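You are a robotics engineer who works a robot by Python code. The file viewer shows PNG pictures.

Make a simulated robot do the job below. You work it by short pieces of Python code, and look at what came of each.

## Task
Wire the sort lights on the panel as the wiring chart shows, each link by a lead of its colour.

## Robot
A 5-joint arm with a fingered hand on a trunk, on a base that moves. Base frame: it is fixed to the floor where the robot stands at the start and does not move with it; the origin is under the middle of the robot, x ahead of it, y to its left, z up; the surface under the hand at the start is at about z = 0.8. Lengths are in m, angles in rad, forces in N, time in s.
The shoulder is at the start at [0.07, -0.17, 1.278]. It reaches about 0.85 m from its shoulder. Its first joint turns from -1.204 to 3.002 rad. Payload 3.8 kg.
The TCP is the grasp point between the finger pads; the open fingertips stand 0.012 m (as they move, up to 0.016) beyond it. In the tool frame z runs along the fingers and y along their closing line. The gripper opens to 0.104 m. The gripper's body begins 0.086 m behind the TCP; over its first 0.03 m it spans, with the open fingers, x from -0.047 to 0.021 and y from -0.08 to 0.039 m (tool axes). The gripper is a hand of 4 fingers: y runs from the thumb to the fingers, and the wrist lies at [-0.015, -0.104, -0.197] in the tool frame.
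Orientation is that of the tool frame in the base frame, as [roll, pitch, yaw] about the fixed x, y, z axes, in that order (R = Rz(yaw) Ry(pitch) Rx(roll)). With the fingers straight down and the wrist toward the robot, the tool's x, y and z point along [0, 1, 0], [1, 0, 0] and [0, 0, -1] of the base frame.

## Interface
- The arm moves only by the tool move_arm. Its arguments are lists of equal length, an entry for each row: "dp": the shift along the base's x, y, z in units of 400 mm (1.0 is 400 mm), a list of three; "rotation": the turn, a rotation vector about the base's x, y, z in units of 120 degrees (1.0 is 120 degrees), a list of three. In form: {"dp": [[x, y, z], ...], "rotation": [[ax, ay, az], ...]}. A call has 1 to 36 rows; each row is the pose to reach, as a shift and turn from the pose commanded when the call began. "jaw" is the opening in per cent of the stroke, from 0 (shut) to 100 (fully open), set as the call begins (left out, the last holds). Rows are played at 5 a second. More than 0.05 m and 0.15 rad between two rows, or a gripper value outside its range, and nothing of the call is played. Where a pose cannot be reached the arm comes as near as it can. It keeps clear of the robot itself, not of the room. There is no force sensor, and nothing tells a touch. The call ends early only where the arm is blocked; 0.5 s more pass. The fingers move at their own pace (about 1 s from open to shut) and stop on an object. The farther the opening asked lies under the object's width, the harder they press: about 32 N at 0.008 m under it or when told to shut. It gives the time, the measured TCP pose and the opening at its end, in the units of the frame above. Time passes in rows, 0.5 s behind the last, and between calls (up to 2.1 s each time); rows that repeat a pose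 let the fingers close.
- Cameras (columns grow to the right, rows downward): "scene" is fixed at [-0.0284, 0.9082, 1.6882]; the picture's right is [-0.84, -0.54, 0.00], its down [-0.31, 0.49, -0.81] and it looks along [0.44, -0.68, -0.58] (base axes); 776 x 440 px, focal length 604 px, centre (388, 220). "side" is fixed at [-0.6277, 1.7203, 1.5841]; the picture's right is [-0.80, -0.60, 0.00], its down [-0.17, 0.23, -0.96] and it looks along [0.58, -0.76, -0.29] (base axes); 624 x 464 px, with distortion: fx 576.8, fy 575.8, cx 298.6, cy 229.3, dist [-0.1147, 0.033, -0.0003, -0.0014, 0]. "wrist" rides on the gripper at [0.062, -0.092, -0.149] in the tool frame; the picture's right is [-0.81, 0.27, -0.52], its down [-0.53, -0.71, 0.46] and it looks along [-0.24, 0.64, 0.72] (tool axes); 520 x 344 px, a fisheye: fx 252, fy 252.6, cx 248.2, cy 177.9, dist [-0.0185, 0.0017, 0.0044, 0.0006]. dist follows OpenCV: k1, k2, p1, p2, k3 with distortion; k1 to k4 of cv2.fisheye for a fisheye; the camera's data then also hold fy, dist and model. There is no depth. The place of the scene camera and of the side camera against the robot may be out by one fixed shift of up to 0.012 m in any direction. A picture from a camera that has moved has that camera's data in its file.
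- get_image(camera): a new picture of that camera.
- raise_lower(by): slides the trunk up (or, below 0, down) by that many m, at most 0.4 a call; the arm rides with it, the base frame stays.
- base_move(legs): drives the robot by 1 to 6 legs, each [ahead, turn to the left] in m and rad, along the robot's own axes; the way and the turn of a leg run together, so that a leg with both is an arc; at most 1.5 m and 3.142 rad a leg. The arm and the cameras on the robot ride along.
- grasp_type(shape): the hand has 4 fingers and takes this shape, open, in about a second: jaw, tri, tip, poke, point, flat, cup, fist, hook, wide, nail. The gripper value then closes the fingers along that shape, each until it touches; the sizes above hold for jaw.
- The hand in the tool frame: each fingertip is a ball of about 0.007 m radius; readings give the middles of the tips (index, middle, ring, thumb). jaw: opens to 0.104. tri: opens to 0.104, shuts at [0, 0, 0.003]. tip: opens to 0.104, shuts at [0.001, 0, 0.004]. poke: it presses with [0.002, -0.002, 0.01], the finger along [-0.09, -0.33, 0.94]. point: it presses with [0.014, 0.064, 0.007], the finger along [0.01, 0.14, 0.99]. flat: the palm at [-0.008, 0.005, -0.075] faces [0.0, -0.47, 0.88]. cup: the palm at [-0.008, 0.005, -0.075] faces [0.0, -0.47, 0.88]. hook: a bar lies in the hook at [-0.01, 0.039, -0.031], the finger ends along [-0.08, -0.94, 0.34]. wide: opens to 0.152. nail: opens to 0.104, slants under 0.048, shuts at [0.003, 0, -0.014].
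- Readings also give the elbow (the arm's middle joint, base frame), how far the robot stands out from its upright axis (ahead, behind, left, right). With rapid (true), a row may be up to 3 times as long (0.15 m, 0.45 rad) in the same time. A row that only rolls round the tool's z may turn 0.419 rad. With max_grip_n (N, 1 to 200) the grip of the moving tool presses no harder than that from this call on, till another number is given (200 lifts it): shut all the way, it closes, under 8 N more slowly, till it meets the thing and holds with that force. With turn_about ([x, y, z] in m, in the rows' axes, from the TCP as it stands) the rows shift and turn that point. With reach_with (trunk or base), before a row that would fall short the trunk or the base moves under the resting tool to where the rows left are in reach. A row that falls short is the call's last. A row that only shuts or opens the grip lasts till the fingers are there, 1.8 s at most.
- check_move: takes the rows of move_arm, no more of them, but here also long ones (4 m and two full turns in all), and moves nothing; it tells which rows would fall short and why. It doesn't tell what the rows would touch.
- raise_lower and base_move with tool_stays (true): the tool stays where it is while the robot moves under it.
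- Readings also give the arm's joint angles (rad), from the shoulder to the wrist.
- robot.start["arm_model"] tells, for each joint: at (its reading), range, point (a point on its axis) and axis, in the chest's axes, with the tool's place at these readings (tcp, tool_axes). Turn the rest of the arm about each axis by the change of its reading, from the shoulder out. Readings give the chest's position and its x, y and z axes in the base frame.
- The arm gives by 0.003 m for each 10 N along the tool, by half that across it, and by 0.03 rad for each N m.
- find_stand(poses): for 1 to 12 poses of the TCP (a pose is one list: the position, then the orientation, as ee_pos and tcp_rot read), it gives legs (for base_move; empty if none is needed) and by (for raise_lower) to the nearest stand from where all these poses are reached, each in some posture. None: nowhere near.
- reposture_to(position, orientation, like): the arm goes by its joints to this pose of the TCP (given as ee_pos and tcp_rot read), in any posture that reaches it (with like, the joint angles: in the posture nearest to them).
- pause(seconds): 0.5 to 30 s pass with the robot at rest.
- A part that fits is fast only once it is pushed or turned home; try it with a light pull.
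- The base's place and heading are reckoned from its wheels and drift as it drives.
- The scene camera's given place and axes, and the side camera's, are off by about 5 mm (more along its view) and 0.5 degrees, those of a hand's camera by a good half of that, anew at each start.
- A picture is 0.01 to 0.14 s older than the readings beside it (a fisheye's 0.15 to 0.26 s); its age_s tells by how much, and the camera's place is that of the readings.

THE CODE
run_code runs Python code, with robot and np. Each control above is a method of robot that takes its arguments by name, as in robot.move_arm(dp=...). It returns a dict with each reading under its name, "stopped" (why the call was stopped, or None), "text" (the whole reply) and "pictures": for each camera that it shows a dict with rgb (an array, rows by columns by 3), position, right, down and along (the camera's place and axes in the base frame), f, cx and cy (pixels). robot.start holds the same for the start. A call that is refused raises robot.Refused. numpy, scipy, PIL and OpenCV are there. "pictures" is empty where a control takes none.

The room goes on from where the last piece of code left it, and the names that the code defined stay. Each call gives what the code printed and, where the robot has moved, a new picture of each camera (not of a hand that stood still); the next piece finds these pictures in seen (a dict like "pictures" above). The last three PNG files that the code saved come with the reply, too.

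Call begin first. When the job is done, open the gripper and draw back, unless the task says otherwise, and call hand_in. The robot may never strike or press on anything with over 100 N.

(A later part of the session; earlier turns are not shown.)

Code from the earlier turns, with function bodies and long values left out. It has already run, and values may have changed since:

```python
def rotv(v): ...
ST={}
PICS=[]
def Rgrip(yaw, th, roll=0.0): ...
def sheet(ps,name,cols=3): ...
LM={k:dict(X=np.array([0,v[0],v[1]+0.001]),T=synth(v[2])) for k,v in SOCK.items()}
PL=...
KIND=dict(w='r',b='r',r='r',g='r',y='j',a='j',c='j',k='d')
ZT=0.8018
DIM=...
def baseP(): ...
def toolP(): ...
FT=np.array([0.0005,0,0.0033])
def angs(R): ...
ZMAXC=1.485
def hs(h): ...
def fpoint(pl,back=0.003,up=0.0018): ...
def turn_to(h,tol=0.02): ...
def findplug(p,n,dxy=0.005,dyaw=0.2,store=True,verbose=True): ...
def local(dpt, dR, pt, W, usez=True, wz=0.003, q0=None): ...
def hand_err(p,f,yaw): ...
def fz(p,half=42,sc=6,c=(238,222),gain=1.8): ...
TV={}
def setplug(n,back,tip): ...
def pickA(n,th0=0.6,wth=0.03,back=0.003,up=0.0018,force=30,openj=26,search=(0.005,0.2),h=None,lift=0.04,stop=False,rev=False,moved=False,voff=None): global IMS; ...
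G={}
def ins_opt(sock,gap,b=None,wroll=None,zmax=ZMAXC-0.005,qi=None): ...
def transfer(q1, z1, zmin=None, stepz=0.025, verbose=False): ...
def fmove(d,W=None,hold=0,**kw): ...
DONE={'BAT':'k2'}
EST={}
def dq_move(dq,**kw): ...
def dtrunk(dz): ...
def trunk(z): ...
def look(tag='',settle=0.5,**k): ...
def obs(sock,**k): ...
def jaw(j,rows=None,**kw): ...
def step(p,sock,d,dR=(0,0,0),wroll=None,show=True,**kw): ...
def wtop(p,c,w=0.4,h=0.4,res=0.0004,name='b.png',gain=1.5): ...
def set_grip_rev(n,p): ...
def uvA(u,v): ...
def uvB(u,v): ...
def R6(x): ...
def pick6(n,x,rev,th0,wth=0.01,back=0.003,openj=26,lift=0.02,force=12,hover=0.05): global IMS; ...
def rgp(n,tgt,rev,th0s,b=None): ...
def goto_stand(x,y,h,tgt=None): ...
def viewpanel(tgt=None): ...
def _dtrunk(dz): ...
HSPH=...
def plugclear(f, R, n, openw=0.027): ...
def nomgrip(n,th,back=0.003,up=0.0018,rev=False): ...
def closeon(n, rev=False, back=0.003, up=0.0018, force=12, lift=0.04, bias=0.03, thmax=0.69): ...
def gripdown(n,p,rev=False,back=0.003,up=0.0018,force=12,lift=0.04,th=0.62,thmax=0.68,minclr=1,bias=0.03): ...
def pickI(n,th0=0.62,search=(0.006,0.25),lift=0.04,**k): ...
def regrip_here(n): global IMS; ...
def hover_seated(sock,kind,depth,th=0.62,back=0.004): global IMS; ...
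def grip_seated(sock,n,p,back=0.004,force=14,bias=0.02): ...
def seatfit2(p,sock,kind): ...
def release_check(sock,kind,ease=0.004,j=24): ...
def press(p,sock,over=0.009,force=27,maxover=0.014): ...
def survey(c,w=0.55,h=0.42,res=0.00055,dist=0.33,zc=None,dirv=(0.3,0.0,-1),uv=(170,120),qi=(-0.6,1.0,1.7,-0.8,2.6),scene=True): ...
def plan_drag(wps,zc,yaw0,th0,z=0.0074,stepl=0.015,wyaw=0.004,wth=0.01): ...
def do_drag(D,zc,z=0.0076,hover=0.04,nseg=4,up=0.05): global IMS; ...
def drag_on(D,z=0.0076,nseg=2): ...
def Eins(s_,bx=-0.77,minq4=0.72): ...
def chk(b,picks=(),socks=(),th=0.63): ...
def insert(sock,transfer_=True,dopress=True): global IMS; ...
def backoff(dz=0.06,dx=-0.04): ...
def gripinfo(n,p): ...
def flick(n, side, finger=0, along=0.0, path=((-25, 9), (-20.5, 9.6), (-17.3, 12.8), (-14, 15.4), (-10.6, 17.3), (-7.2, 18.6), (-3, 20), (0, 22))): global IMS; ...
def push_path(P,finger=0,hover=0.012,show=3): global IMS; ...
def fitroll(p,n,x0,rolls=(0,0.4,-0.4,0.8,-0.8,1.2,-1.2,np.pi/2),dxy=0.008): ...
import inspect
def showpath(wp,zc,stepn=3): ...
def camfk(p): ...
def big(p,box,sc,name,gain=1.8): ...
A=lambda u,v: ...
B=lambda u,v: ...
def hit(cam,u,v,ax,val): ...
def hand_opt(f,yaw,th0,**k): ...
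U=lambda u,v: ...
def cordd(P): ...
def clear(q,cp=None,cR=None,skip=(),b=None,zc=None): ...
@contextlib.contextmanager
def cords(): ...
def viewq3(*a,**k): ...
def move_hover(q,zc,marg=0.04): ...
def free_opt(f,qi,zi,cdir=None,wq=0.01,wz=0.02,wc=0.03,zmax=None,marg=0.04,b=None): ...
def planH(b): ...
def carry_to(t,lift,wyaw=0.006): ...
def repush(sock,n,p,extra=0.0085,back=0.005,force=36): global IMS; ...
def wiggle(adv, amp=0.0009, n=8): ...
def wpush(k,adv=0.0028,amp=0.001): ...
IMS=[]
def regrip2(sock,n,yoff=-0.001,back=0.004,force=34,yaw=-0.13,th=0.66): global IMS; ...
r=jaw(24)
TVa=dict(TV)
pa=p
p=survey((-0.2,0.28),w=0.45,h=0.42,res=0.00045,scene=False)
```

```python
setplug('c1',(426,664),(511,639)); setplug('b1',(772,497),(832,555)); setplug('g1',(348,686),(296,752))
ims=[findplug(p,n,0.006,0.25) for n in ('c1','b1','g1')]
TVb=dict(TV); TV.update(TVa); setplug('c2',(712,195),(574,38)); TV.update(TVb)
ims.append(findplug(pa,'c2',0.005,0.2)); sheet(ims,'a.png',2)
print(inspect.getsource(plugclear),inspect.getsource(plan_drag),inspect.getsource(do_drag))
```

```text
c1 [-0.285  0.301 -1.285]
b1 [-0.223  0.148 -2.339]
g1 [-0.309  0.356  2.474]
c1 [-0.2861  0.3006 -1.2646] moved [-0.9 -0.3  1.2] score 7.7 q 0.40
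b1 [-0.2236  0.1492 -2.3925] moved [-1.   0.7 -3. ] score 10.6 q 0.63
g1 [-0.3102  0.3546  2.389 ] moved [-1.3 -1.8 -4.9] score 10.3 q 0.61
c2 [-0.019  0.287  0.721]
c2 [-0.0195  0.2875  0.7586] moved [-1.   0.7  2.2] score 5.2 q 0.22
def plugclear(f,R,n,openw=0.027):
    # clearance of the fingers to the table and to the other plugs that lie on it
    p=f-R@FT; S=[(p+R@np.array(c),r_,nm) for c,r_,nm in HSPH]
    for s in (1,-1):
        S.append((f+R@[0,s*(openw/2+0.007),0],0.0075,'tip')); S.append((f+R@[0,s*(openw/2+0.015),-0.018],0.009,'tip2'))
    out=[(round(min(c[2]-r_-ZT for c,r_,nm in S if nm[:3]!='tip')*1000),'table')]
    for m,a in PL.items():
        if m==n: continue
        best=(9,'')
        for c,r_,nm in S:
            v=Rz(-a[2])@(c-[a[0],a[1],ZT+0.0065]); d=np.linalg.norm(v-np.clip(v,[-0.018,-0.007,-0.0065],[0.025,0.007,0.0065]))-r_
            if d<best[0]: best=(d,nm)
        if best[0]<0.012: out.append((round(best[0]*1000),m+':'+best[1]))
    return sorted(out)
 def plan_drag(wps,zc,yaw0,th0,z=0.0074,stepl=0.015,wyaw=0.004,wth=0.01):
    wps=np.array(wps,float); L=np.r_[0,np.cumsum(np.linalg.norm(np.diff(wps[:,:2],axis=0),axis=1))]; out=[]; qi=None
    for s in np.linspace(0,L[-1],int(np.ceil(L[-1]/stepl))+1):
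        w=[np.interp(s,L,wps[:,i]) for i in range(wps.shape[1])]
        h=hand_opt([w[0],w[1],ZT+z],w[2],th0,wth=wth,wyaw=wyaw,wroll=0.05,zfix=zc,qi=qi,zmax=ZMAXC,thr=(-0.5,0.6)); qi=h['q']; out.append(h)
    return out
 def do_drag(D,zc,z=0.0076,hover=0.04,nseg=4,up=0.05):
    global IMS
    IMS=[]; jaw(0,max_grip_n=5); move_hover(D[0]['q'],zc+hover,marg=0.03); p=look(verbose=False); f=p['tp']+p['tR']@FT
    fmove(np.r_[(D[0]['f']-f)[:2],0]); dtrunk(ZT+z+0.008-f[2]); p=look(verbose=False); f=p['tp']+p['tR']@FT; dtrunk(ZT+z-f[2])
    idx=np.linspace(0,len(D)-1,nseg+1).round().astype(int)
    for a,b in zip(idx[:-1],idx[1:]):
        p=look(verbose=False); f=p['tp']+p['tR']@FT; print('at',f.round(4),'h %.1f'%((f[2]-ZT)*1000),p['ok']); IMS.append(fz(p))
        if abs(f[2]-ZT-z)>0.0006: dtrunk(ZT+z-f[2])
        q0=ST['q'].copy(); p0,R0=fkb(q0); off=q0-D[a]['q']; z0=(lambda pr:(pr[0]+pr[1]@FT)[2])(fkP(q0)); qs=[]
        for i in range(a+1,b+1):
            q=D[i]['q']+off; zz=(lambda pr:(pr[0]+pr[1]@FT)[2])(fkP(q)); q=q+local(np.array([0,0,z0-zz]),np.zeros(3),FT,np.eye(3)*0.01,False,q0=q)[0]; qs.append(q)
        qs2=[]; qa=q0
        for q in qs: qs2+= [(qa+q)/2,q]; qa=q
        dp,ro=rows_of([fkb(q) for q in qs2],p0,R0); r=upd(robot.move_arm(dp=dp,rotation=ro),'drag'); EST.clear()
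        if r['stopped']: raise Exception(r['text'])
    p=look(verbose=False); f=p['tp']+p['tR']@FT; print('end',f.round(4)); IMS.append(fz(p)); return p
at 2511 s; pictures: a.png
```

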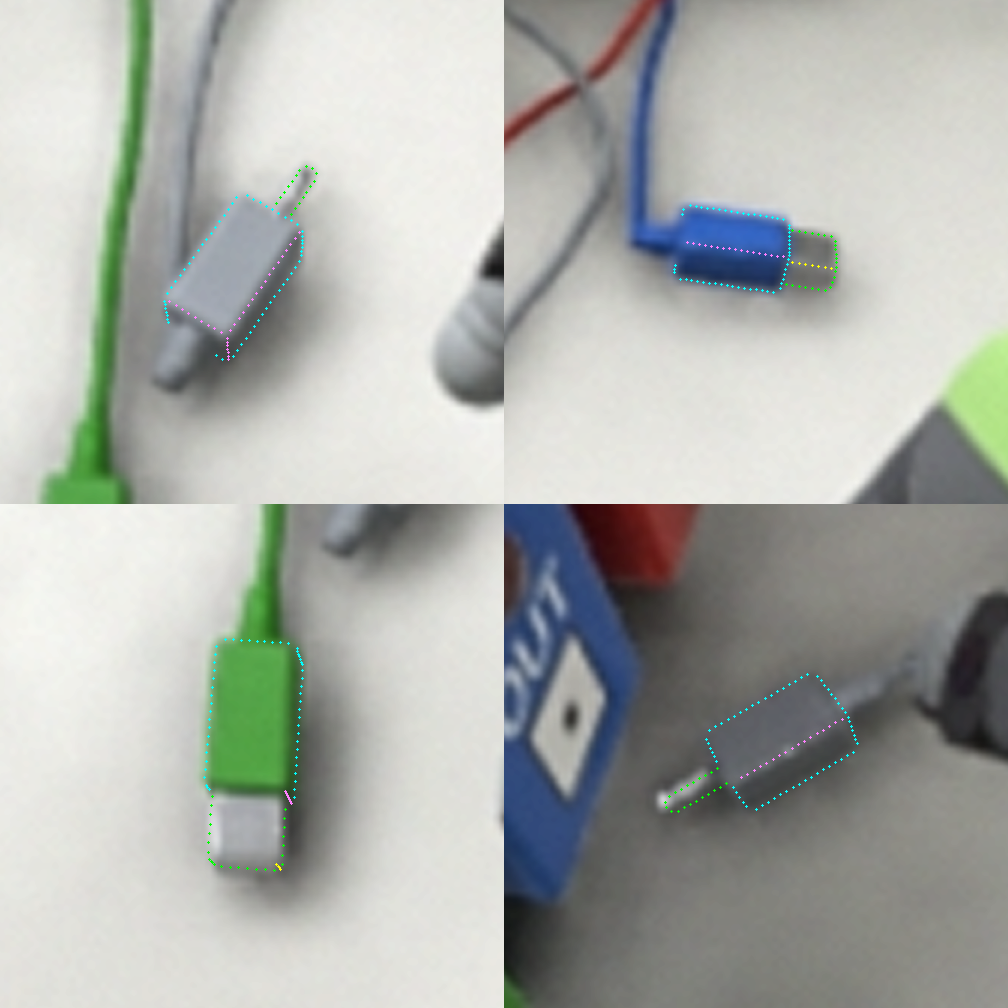

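```python
print(HSPH)
def handclr(f,R,openw,segs):
    p_=f-R@FT; S=[(p_+R@np.array(c),r_,nm) for c,r_,nm in HSPH]
    for s in (1,-1):
        S+= [(f+R@[0,s*(openw/2+0.007),0],0.0075,'tip'),(f+R@[0,s*(openw/2+0.015),-0.018],0.009,'tip2'),(f+R@[0,s*(openw/2+0.022),-0.036],0.010,'tip3')]
    out=[]
    for a,b_,r0 in segs:
        a=np.array(a);b_=np.array(b_); best=(9,'')
        for c,r_,nm in S:
            t=np.clip((c-a)@(b_-a)/((b_-a)@(b_-a)),0,1); d=np.linalg.norm(c-a-t*(b_-a))-r_-r0
            if d<best[0]: best=(d,nm)
        out.append((round(best[0]*1000),best[1]))
    return out,'panel %.0f'%(1000*min(-c[0]-r_ for c,r_,nm in S if c[2]+r_>0.83))
ECseg=[([0,0.247,0.858],[-0.026,0.247,0.858],0.009),([-0.026,0.247,0.858],[-0.045,0.247,0.857],0.003)]
for back,ow in ((0.004,0.022),(0.008,0.024),(0.02,0.016)):
    for yw in (0.76,0.5,0.25,0.0):
        f=fpoint(PL['c2'],back); print(back,yw,handclr(f,Rgrip(yw,0.62),ow,ECseg))
```

```text
[((-0.028, 0.02, -0.035), 0.012, 'ring'), ((-0.028, 0.035, -0.05), 0.012, 'ring2'), ((-0.028, 0.0, -0.04), 0.01, 'ring3'), ((-0.011, 0.02, -0.03), 0.011, 'mid')]
0.004 0.76 ([(0, 'tip3'), (9, 'tip3')], 'panel 3')
0.004 0.5 ([(0, 'tip3'), (6, 'tip3')], 'panel 10')
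0.004 0.25 ([(1, 'tip3'), (5, 'tip3')], 'panel 17')
0.004 0.0 ([(7, 'tip3'), (5, 'tip3')], 'panel 24')
0.008 0.76 ([(0, 'tip3'), (8, 'tip3')], 'panel 5')
0.008 0.5 ([(0, 'tip3'), (6, 'tip3')], 'panel 13')
0.008 0.25 ([(3, 'tip3'), (5, 'tip3')], 'panel 20')
0.008 0.0 ([(9, 'tip3'), (5, 'tip3')], 'panel 27')
0.02 0.76 ([(2, 'tip3'), (8, 'tip3')], 'panel 17')
0.02 0.5 ([(5, 'tip3'), (7, 'tip3')], 'panel 23')
0.02 0.25 ([(10, 'tip3'), (6, 'tip3')], 'panel 29')
0.02 0.0 ([(16, 'tip3'), (7, 'tip3')], 'panel 35')
at 2511 s; pictures: none, as the robot has not moved
```

```python
IMS=[]; f=fpoint(PL['c2'],0.005); h=hand_opt(f,0.3,0.62,wth=0.03,zmax=ZMAXC-0.04,mp=0.005); print(hs(h))
jaw(23); dq=local(np.array([-0.08,0.02,0]),np.zeros(3),FT,np.eye(3)*0.02,False,q0=h['q'])[0]
move_hover(h['q']+dq,h['zc']+0.11,marg=0.03); trunk(h['zc']+0.025); p=look(); IMS.append(findplug(p,'c2',0.005,0.2))
fmove([0.045,-0.012,0]); p=look(); IMS.append(findplug(p,'c2',0.003,0.1)); sheet(IMS,'a.png',2)
```

```text
q [ 0.37  0.8   0.56 -0.54  1.94] zc 1.296 err [-0.  0.  0.] dyaw -0.00 th 0.63 roll -0.00
  path [(0.079, 'tip'), (-0.054, 'tip')] ends (0.101, 'tip') (-0.054, 'tip')
loc n=12 med=0.03 max=0.06 dcam [1.3 0.7 0.4] seg [-0.7912 -0.0398 -0.0072]
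c2 [-0.0186  0.2882  0.7293] moved [ 0.9  0.7 -1.7] score 6.1 q 0.24
loc n=12 med=0.04 max=0.10 dcam [0.7 0.1 0.4] seg [-0.7911 -0.0398 -0.0071]
c2 [-0.0187  0.2876  0.7384] moved [-0.1 -0.6  0.5] score 4.4 q 0.17
at 2520 s; pictures: scene, wrist, side, a.png
```

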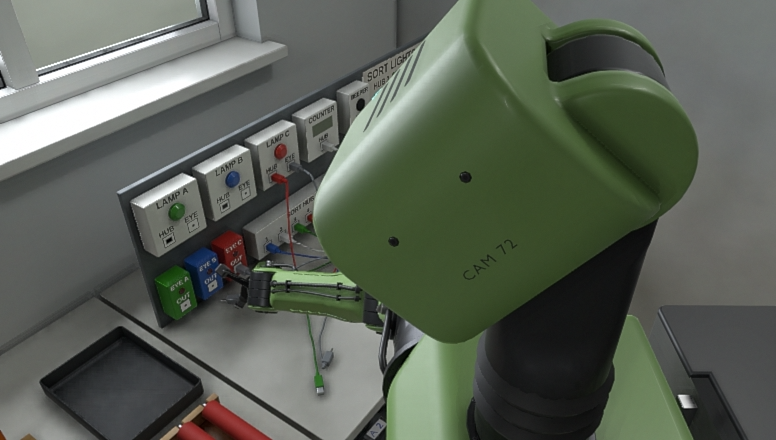

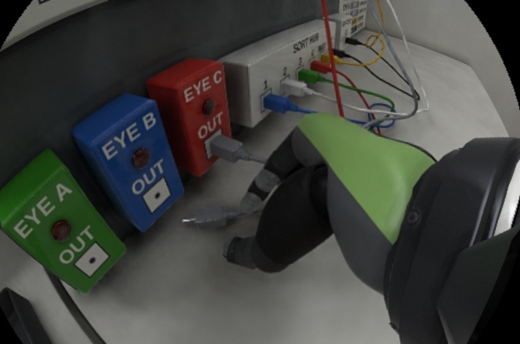

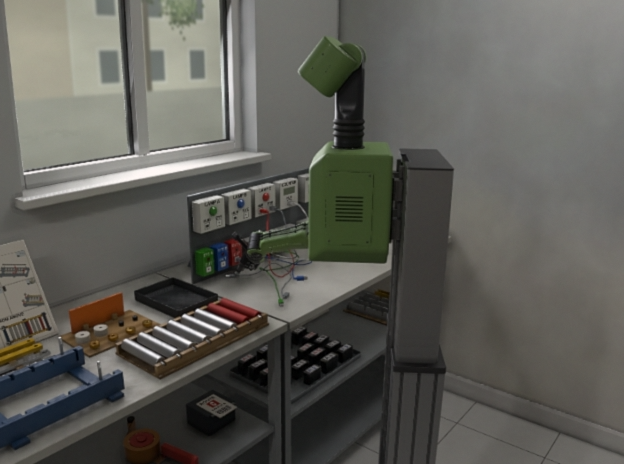

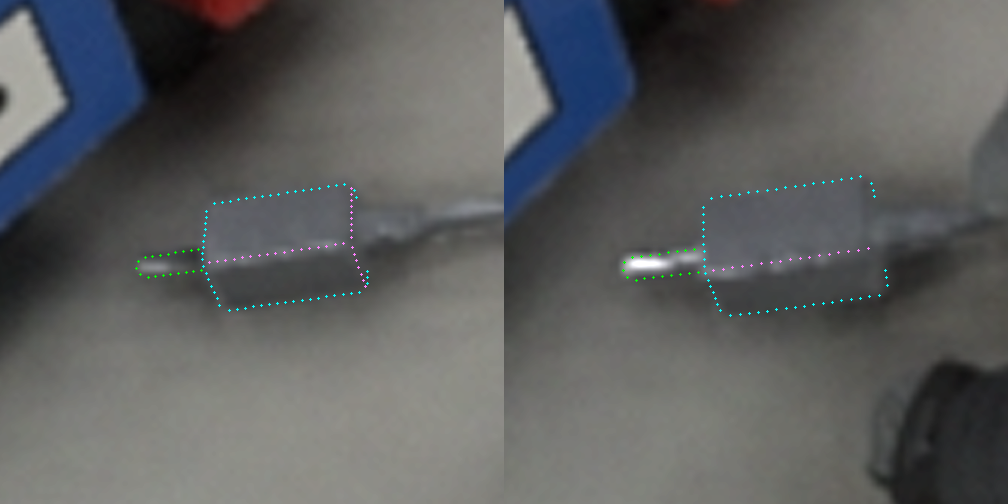

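```python
IMS=[]; f=fpoint(PL['c2'],0.005); cur=lambda p:p['tp']+p['tR']@FT
dtrunk(f[2]+0.009-cur(p)[2]); p=look(verbose=False); d=f-cur(p); fmove([d[0],d[1]+0.001,0]); p=look(verbose=False); print(hand_err(p,f,0.3)); IMS.append(fz(p,gain=2.2))
d=f-cur(p); fmove([d[0],d[1],0]); dtrunk(d[2]); p=look(verbose=False); print(hand_err(p,f,0.3)); IMS.append(fz(p,gain=2.2))
r=jaw(0,rows=8,max_grip_n=8); print(r['grip_width'],r['fingertips'][0],r['fingertips'][3]); p=look(verbose=False); IMS.append(fz(p,gain=2.2))
if 0.006<r['grip_width']<0.02:
    dtrunk(0.004); fmove([-0.03,0.012,0]); fmove([-0.06,0.015,0]); p=look(); IMS.append(fz(p,gain=2.2)); print(ST['r']['grip_width'],cur(p),angs(p['tR']))
sheet(IMS,'a.png',2)
```

```text
err(along,left,up) [-10.1   0.6  11.2] dyaw -0.023 th 0.64 roll -0.002
err(along,left,up) [ 2.3 -6.1 -0.9] dyaw -0.014 th 0.64 roll 0.014
0.0199 [0.0006, 0.0144, 0.0026] [0.0012, -0.0095, 0.001]
loc n=11 med=0.05 max=0.14 dcam [-0.6 -0.4  0.8] seg [-0.7905 -0.0392 -0.0072]
0.0126 [-0.1035  0.3141  0.8119] (np.float64(0.3045066437240018), np.float64(0.632680391903258), np.float64(-0.0054757239200400815))
at 2533 s; pictures: scene, wrist, side, a.png
```

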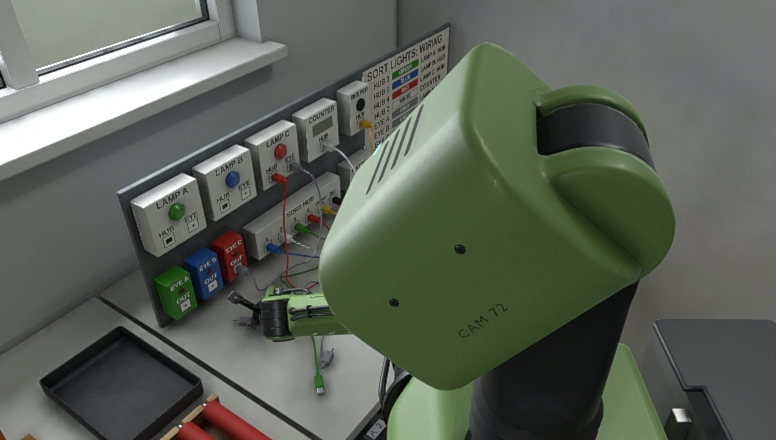

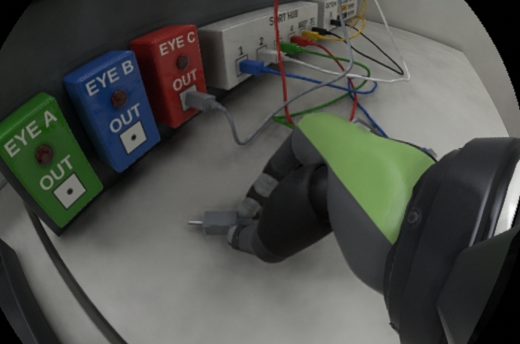

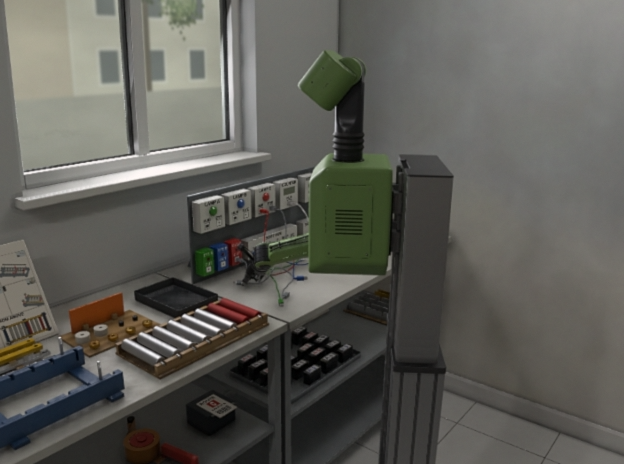

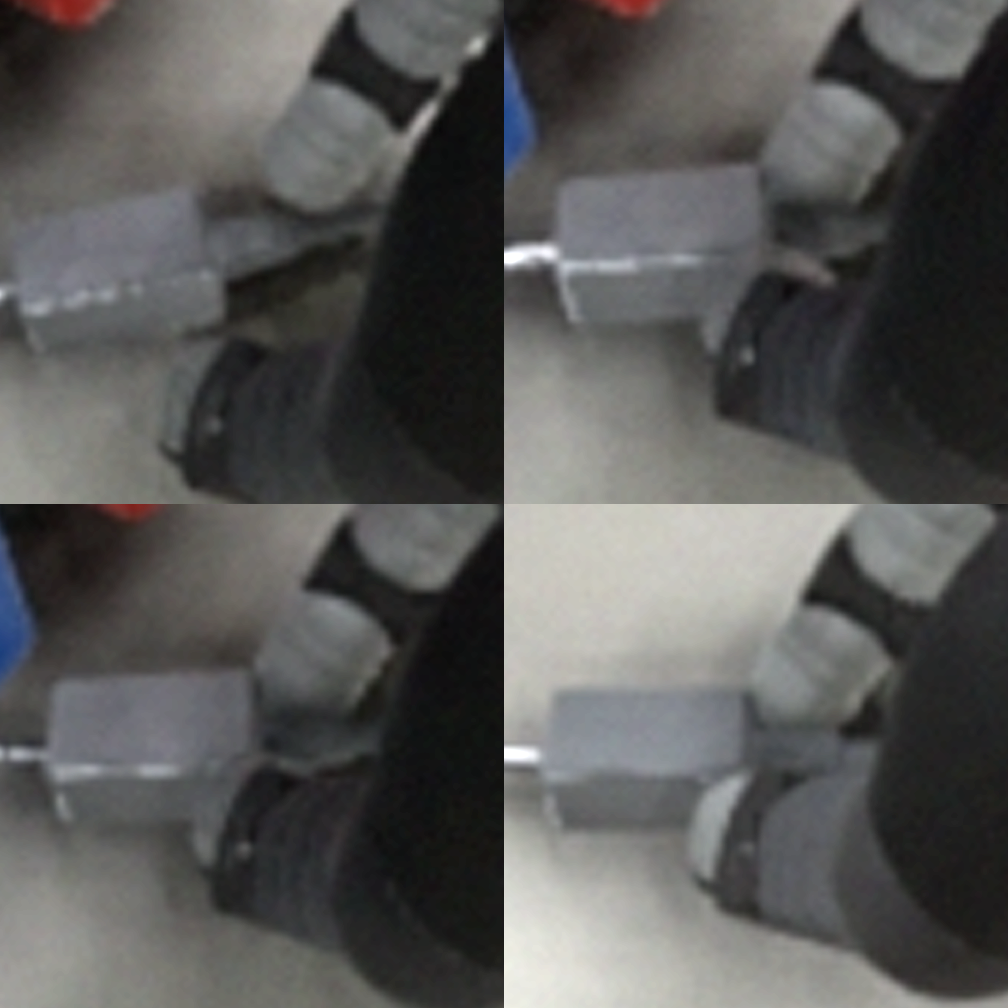

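```python
dtrunk(-0.002); jaw(26); dtrunk(0.04); fmove([-0.015,0,0]); p=look(); IMS=[]
c=cur(p); PL['c2']=[-0.089,0.321,0.55]; IMS.append(findplug(p,'c2',0.01,0.4)); IMS.extend(seatfit2(p,'EC','j')); sheet(IMS,'a.png',2)
```

```text
loc n=12 med=0.06 max=0.16 dcam [-0.8 -0.4  0.1] seg [-0.7906 -0.0391 -0.0074]
c2 [-0.0811  0.3315  1.0579] moved [ 7.9 10.5 29.1] score 3.9 q 0.18
seat EC depth 12.8 of 14.0 (gap 1.2) yz [0. 0.] rpy [17.3 -1.3 -0. ] q 0.43
at 2538 s; pictures: scene, wrist, side, a.png
```

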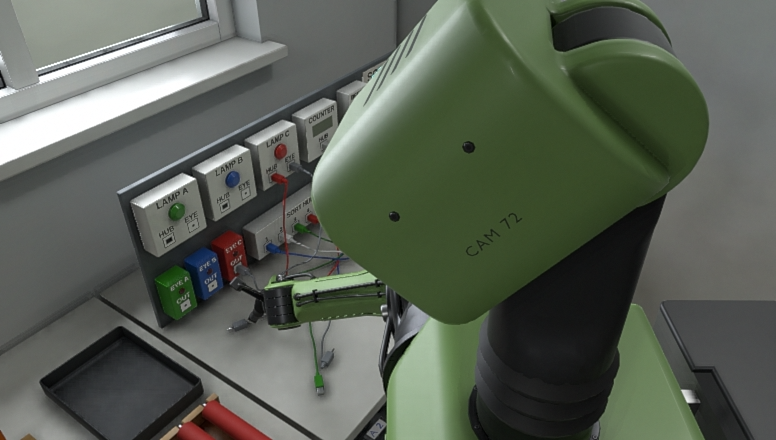

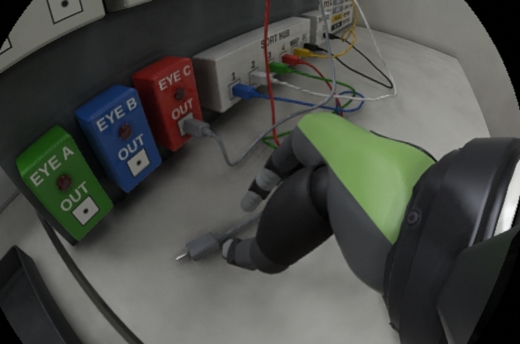

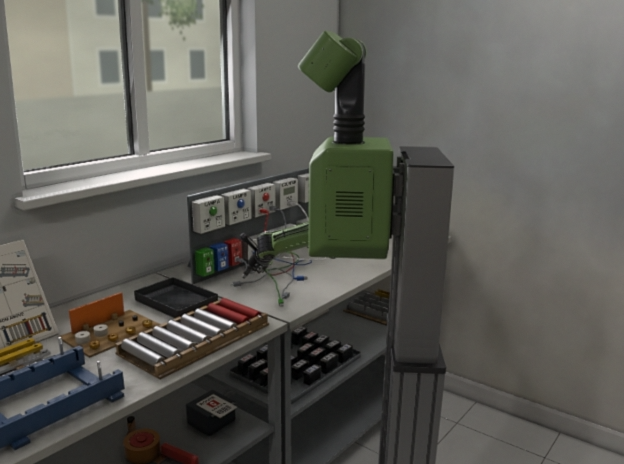

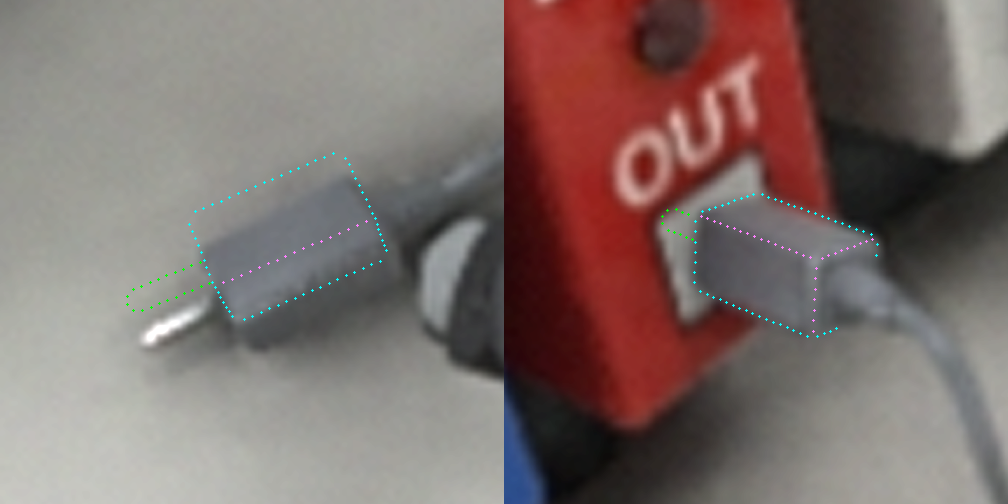

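```python
b_=hit(p['P'],201+(372-252)/7,246+(222-252)/7,2,ZT+0.0065)
wtop(p,(-0.085,0.335),0.14,0.12,0.00018,name='a.png',gain=2.0)
PL['c2']=[-0.0845,0.335,1.15]; im=findplug(p,'c2',0.004,0.15); sheet([im],'b.png',1)
for h_ in (0.6,0.8,0.95): chk((*baseP()[:2],h_),['c2'],[])
```

```text
c2 [-0.0862  0.334   1.1346] moved [-1.7 -1.  -0.9] score 6.5 q 0.27
stand [-0.82  0.63  0.6 ]
   c2 q [-0.62  1.4   1.19  0.09  2.49] zc 1.180 err [-1.9 -0.2  0. ] dyaw -0.01 th 0.67 roll -0.05 [(10, 'table')] [(0.031, 'palm2'), (0.067, 'palm2'), (0.931, 'upper')]
stand [-0.82  0.63  0.8 ]
   c2 q [-0.6   1.18  0.83  0.3   2.4 ] zc 1.260 err [-0.  0.  0.] dyaw -0.00 th 0.63 roll -0.00 [(10, 'table')] [(0.032, 'palm2'), (0.061, 'palm2'), (0.935, 'fore')]
stand [-0.82  0.63  0.95]
   c2 q [-0.54  1.05  0.5   0.47  2.33] zc 1.298 err [0. 0. 0.] dyaw -0.00 th 0.59 roll 0.00 [(12, 'table')] [(0.035, 'palm2'), (0.06, 'palm2'), (0.94, 'fore')]
at 2538 s; pictures: a.png, b.png
```

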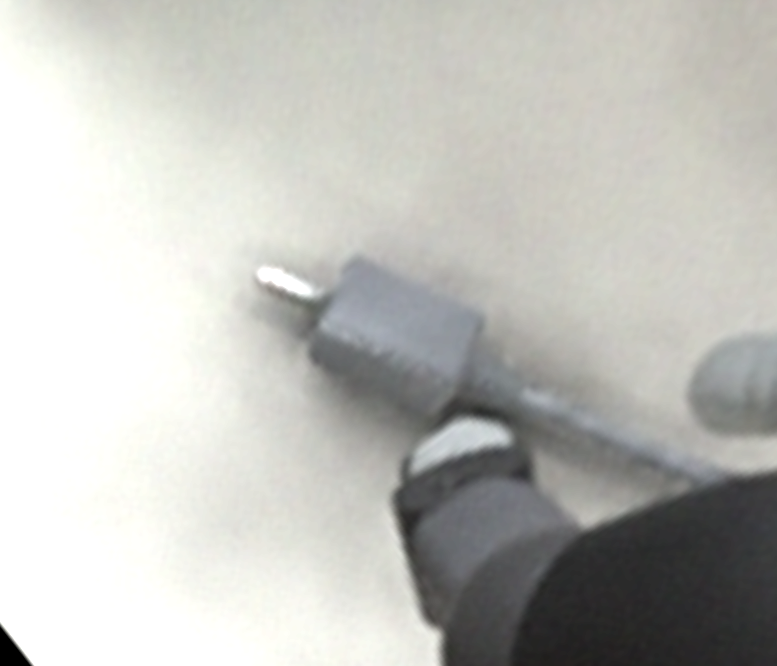

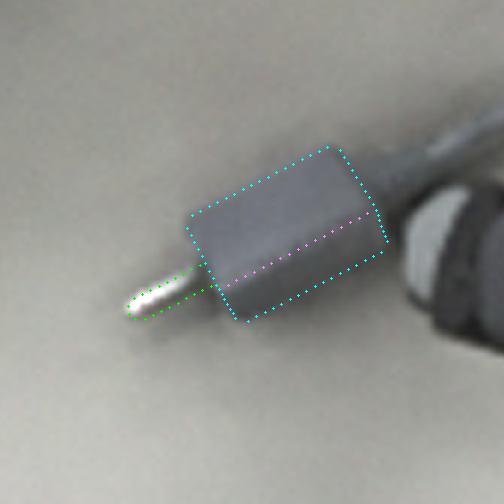

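```python
dtrunk(0.08); fmove([-0.08,0.03,0],W=np.eye(3)*0.005); turn_to(0.72); EST.clear(); p=look()
p=pickA('c2',th0=0.62,stop=True,search=(0.005,0.15))
p=gripdown('c2',p,th=0.62,back=0.002,up=0.0016); gripinfo('c2',p)
```

```text
loc n=14 med=0.05 max=0.16 dcam [0.4 0.6 1. ] seg [-0.7904 -0.0384 -0.0072]
pick c2 q [-0.66  1.3   1.03  0.16  2.49] zc 1.231 err [-0.  0.  0.] dyaw -0.00 th 0.62 roll -0.00
  path [(0.024, 'tip'), (-0.017, 'tip')] ends (-0.001, 'tip') (-0.017, 'tip')
loc n=16 med=0.05 max=0.11 dcam [-0.7 -0.3 -0.4] seg [-0.7905 -0.039  -0.0065]
c2 [-0.0857  0.3338  1.1779] moved [ 0.5 -0.3  2.5] score 6.6 q 0.37
replan q [-0.67  1.32  0.98  0.26  2.47] zc 1.219 err [-0.  0.  0.] dyaw -0.00 th 0.62 roll -0.00
clear [(11, 'table')]
  align d [ 1. -0.  0.] dR [1. 2. 3.] dz 0.0 left [-7. -3. -4.]
err(along,left,up) [ 0.8 -0.  19.3] dyaw -0.002 th 0.62 roll -0.001
c2 [-0.0856  0.3337  1.1767] moved [ 0.1 -0.1 -0.1] score 0.0 q 0.29
err(along,left,up) [0.2 0.5 0.7] dyaw -0.001 th 0.62 roll 0.001
grip 0.011 [0.001, 0.0118, 0.0045] [0.0011, -0.0127, 0.0034]
c2 [-0.0869  0.3346  1.2219] moved [-1.2  0.9  2.6] score 4.7 q 0.42
grip 0.011
grip: pinch in plug frame [-1.9 -0.9  1.9] yaw in hand 0.013 q 0.44
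  inhand d(mm) [-0.2  0.1 -0. ] rot(deg r,p,y) [-0.2  0.6 -0.1] q 0.44
skew -0.011 pinch [-1.8 -1.   1.9] th 0.63
at 2562 s; pictures: scene, wrist, side, a.png, g.png
```

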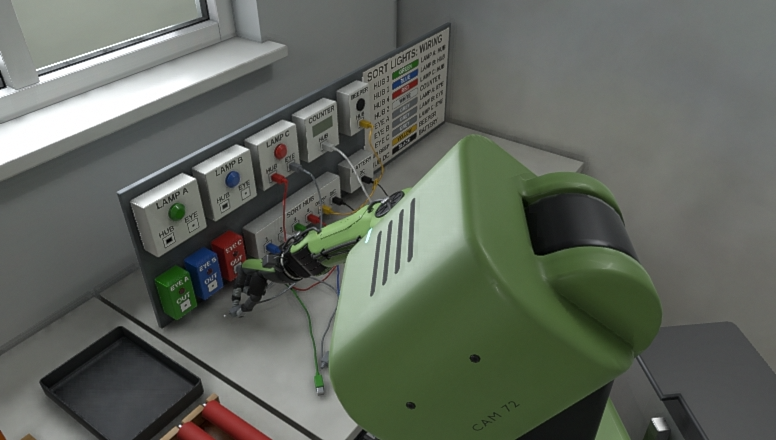

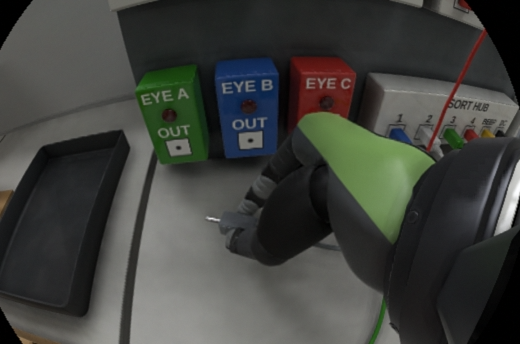

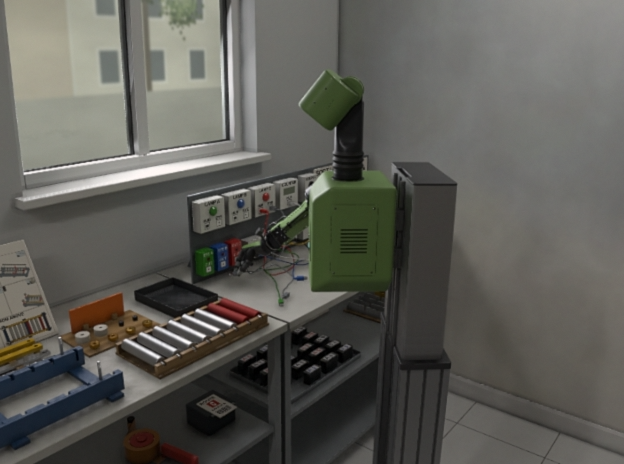

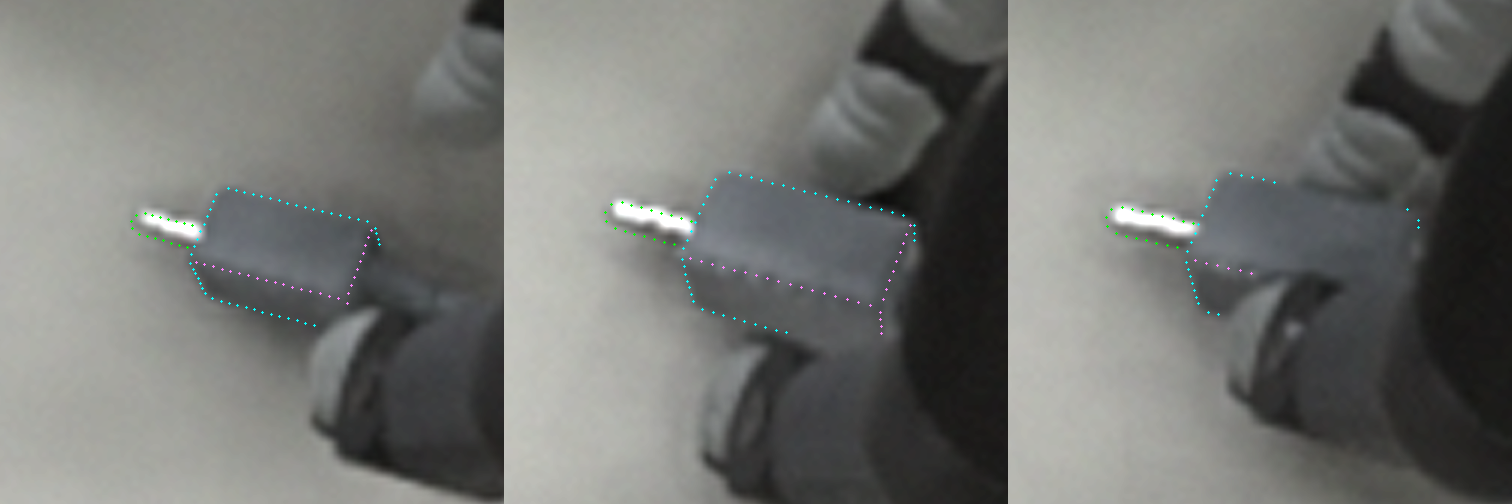

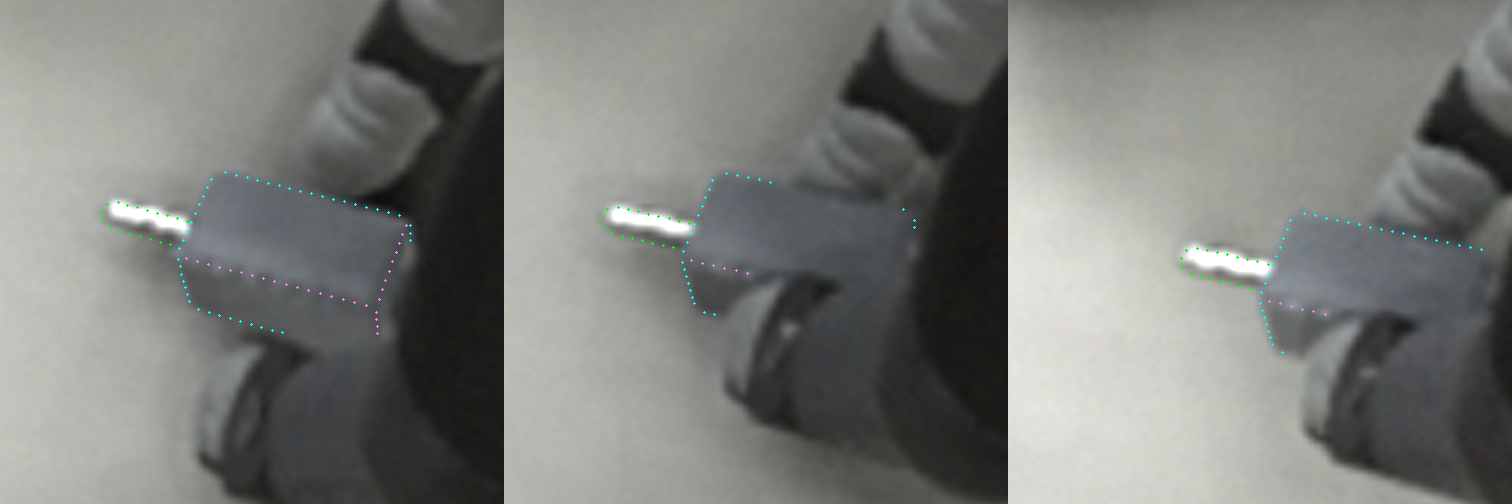

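```python
jaw(0,rows=2,max_grip_n=14); dtrunk(0.04); fmove([-0.04,0,0])
turn_to(0.63,0.02); EST.clear(); p=look()
q1,z1=ins_opt('EB',0.06); transfer(q1,z1+0.02); p=obs('EB'); p=insert('EB',dopress=False); print(ST['r']['grip_width'],ST['r']['fingertips'][0],ST['r']['fingertips'][3])
```

```text
loc n=16 med=0.07 max=0.13 dcam [-1.1  0.3  0.5] seg [-0.791  -0.0396 -0.0054]
ins EB q [ 0.01  0.86  1.22 -1.21  2.43] zc 1.314 err [-0. -0.  0.] [0. 0. 0.] [(0.06, 'ring'), (0.098, 'thumb'), (1.006, 'palm2')]
  inhand d(mm) [ 0.7  0.3 -0. ] rot(deg r,p,y) [-0.2  0.9 -0.3] q 0.43
tip(x,y,z) [-58.42  -2.98  20.  ]  roll,pitch,yaw [-0.1  0.4 -0.2] n 11
ins EB q [ 0.13  0.87  1.13 -1.2   2.34] zc 1.288 err [-0.  0. -0.] [0. 0. 0.] [(0.06, 'ring'), (0.067, 'thumb'), (1.005, 'palm2')]
  inhand d(mm) [ 0.7  0.4 -0. ] rot(deg r,p,y) [-0.1 -0.1 -0.4] q 0.50
tip(x,y,z) [-27.07  -1.45   0.22]  roll,pitch,yaw [ 0.2 -1.1 -0.4] n 9
  move [15.1  1.5 -0.2] dz -12.8 left deg [0. 0. 0.]
  inhand d(mm) [ 0.7  0.4 -0.1] rot(deg r,p,y) [-0.1  0.7 -0.5] q 0.40
tip(x,y,z) [-12.     0.97   0.39]  roll,pitch,yaw [-0.1  0.6  0.2] n 7
  move [ 8.  -1.  -0.4] dz 0.0 left deg [1. 0. 0.]
  inhand d(mm) [ 0.9  0.4 -0. ] rot(deg r,p,y) [-0.1  0.6 -0.4] q 0.37
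tip(x,y,z) [-3.65  0.33  0.32]  roll,pitch,yaw [ 1.1  0.1 -0.1] n 7
  move [ 2.2 -0.3 -0.3] dz 0.0 left deg [1.3 0.  0. ]
  inhand d(mm) [ 0.9  0.4 -0. ] rot(deg r,p,y) [-0.   0.3 -0.4] q 0.36
tip(x,y,z) [-1.57  0.33  0.38]  roll,pitch,yaw [ 1.4 -0.2  0. ] n 7
hand th 0.62 q [ 0.26  0.86  1.01 -1.15  2.25]
cmd 0.9 n 6 lag [-0.3  0.2 -0.4] | inhand [0.1 0.  0. ] [-0.   0.6 -0.6] q 0.33 | tip(x,y,z) [ 0.64  0.27 -0.31]  roll,pitch,yaw [ 1.5  0.5 -0.5]
cmd 3.4 n 6 lag [-0.3 -0.1 -0.5] | inhand [-0.2 -0.   0. ] [-0.1  0.4 -1.3] q 0.26 | tip(x,y,z) [ 2.61 -0.19 -0.77]  roll,pitch,yaw [ 1.8  0.2 -1.2]
cmd 5.9 n 6 lag [-0.2  0.4  0. ] | inhand [-1.3 -0.3  0. ] [-0.1  0.4 -1.3] q 0.22 | tip(x,y,z) [ 3.87 -0.2  -0.7 ]  roll,pitch,yaw [ 2.   0.1 -1. ]
entered True
0.0115 [0.0012, 0.0117, 0.0043] [0.0022, -0.0134, 0.0031]
at 2595 s; pictures: scene, wrist, side, a.png
```

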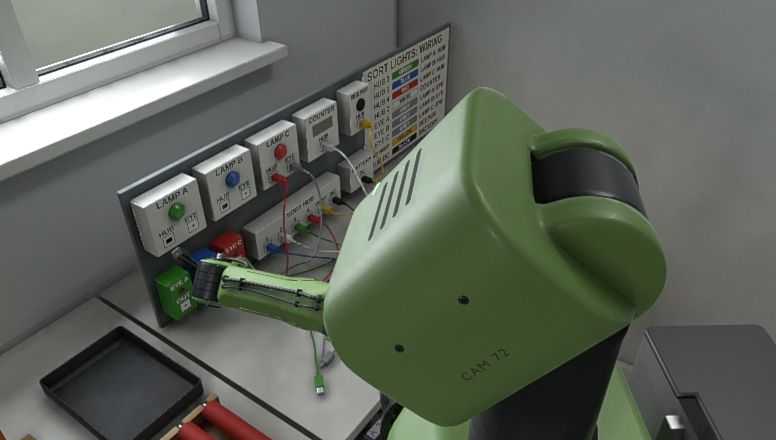

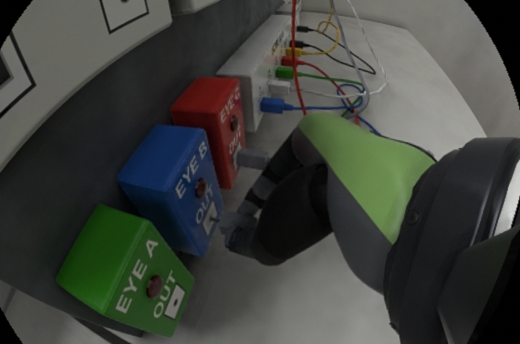

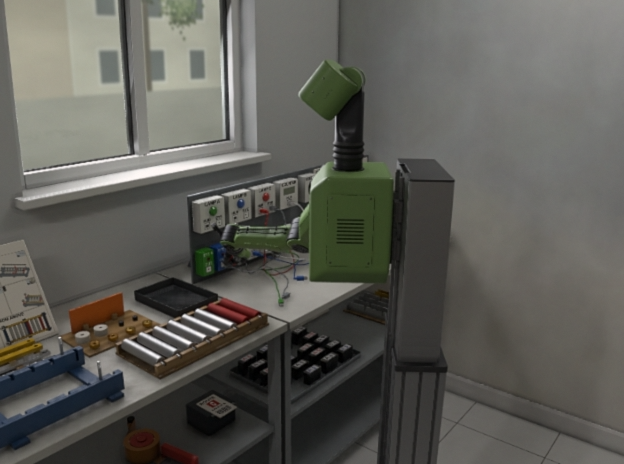

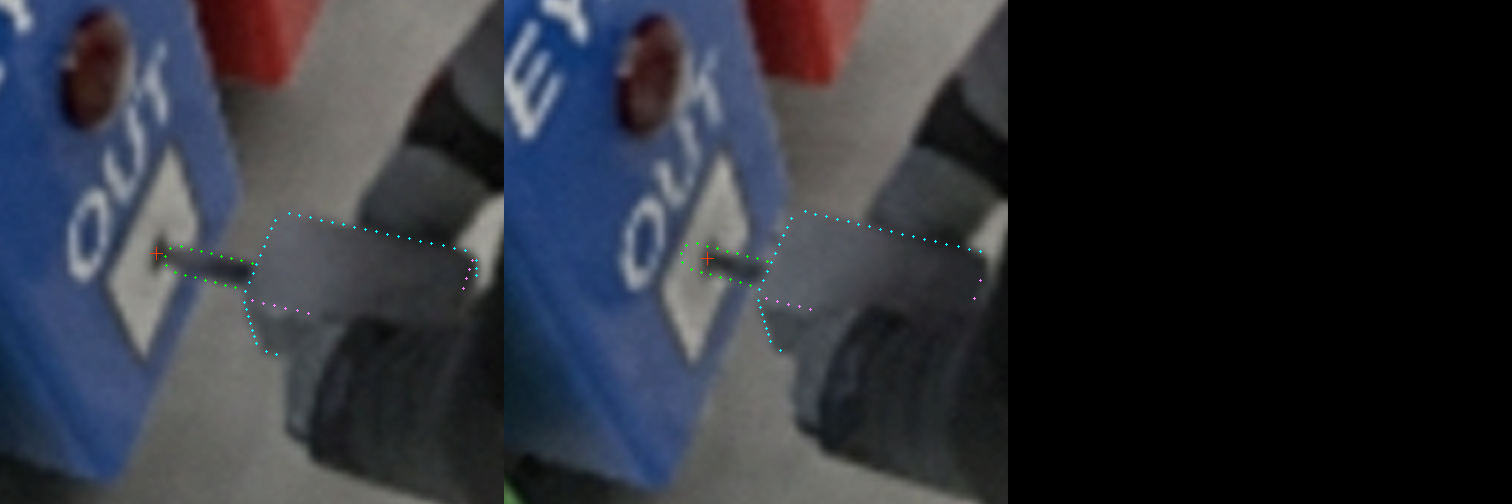

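```python
def fingers_ok():
    r=ST['r']; a,t=r['fingertips'][0],r['fingertips'][3]; print('   ',r['grip_width'],a,t)
    return a[1]-t[1]>0.017 and abs(a[0]-t[0])<0.0065
IMS=[]; jaw(0,rows=3,max_grip_n=29)
if fingers_ok():
    for i in range(5):
        p=step(p,'EB',[0.003,0,0])
        if not fingers_ok(): break
sheet(IMS,'a.png',3)
```

```text
0.0095 [0.0012, 0.0117, 0.0043] [0.0025, -0.0117, 0.0018]
cmd 8.9 n 6 lag [ 0.5 -0.6 -0.1] | inhand [ 0.3 -0.5  0. ] [ 0.  -0.4 -0.3] q 0.26 | tip(x,y,z) [ 8.96 -0.42 -0.35]  roll,pitch,yaw [ 2.5 -0.6 -0. ]
    0.0114 [0.0036, 0.0112, 0.0039] [0.004, -0.0131, 0.002]
cmd 11.9 n 6 lag [-1.4 -0.1 -0.2] | inhand [ 1.9 -0.5  0. ] [ 0.1 -0.  -1.6] q 0.18 | tip(x,y,z) [12.19 -1.15 -0.75]  roll,pitch,yaw [ 2.9 -0.1 -1.5]
    0.0087 [0.0019, 0.0106, 0.0037] [0.003, -0.0117, 0.003]
cmd 14.9 n 3 lag [-1.6 -0.1  0.3] | inhand [ 0.7 -0.5  0. ] [-0.   0.4 -1. ] q 0.17 | tip(x,y,z) [12.35 -0.93 -0.68]  roll,pitch,yaw [ 2.9  0.4 -0.8]
    0.0087 [0.0019, 0.0106, 0.0037] [0.0007, -0.0117, 0.0029]
cmd 17.9 n 4 lag [-1.2 -0.4 -0.3] | inhand [ 2.4 -0.2  0. ] [-0.1  0.1  0.7] q 0.21 | tip(x,y,z) [15.89 -0.22 -0.75]  roll,pitch,yaw [3.2 0.  0.8]
    0.0087 [0.0019, 0.0106, 0.0037] [0.0015, -0.0114, 0.0017]
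cmd 20.9 n 5 lag [0.8 0.1 0.5] | inhand [1.6 0.1 0. ] [ 0.  -0.4  0.9] q 0.18 | tip(x,y,z) [18.9   0.24  0.03]  roll,pitch,yaw [ 3.8 -0.5  0.9]
    0.0088 [0.0019, 0.0106, 0.0037] [0.0014, -0.0121, 0.0029]
at 2602 s; pictures: scene, wrist, side, a.png
```

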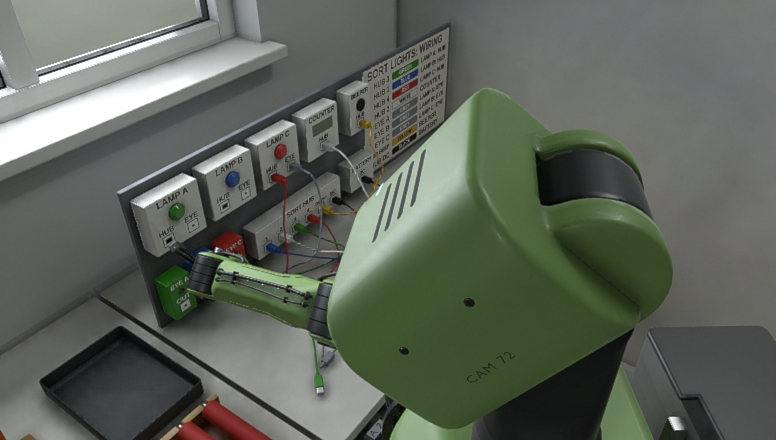

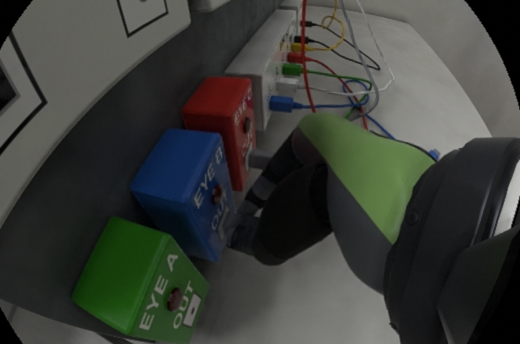

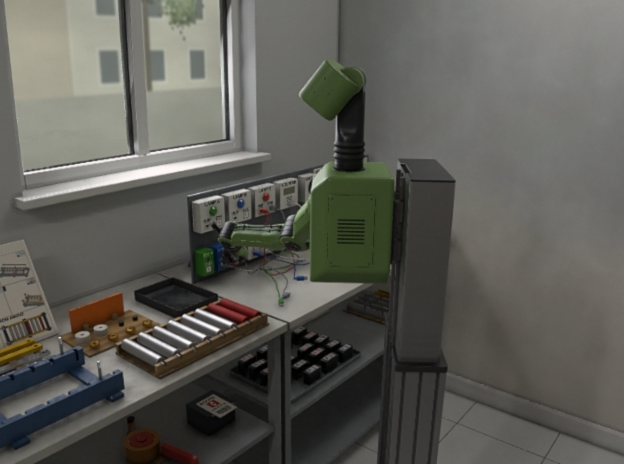

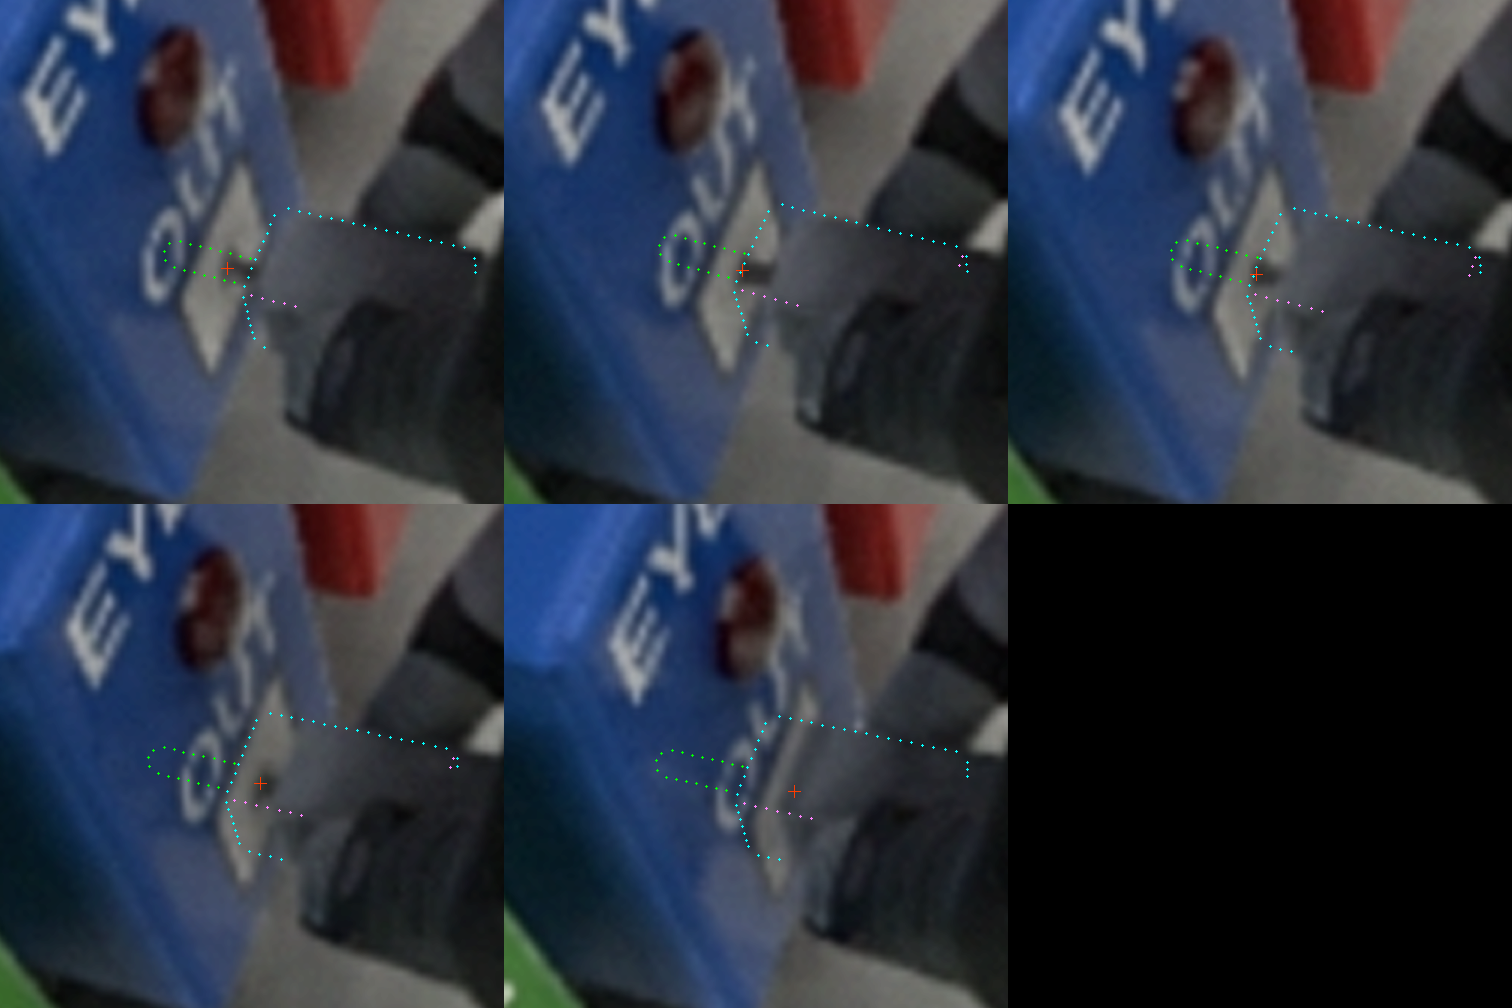

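```python
IMS=[]; fmove([0.0015,0,0],hold=2); fingers_ok(); p=release_check('EB','j',0.006); IMS.extend(seatfit2(p,'EC','j')); sheet(IMS,'a.png',2)
```

```text
0.0088 [0.0019, 0.0106, 0.0037] [0.0012, -0.0123, 0.0019]
loc n=7 med=0.11 max=0.18 dcam [ 0.2 -0.3 -0.1] seg [-0.7913 -0.0397 -0.007 ]
seat EB depth 13.5 of 14.0 (gap 0.5) yz [-0.1  0.1] rpy [4.5 0.1 0.2] q 0.36
th 0.64 q [ 0.15  0.88  1.15 -1.23  2.33]
seat EC depth 12.7 of 14.0 (gap 1.3) yz [0. 0.] rpy [17.3 -0.6 -0.8] q 0.46
at 2608 s; pictures: scene, wrist, side, a.png
```

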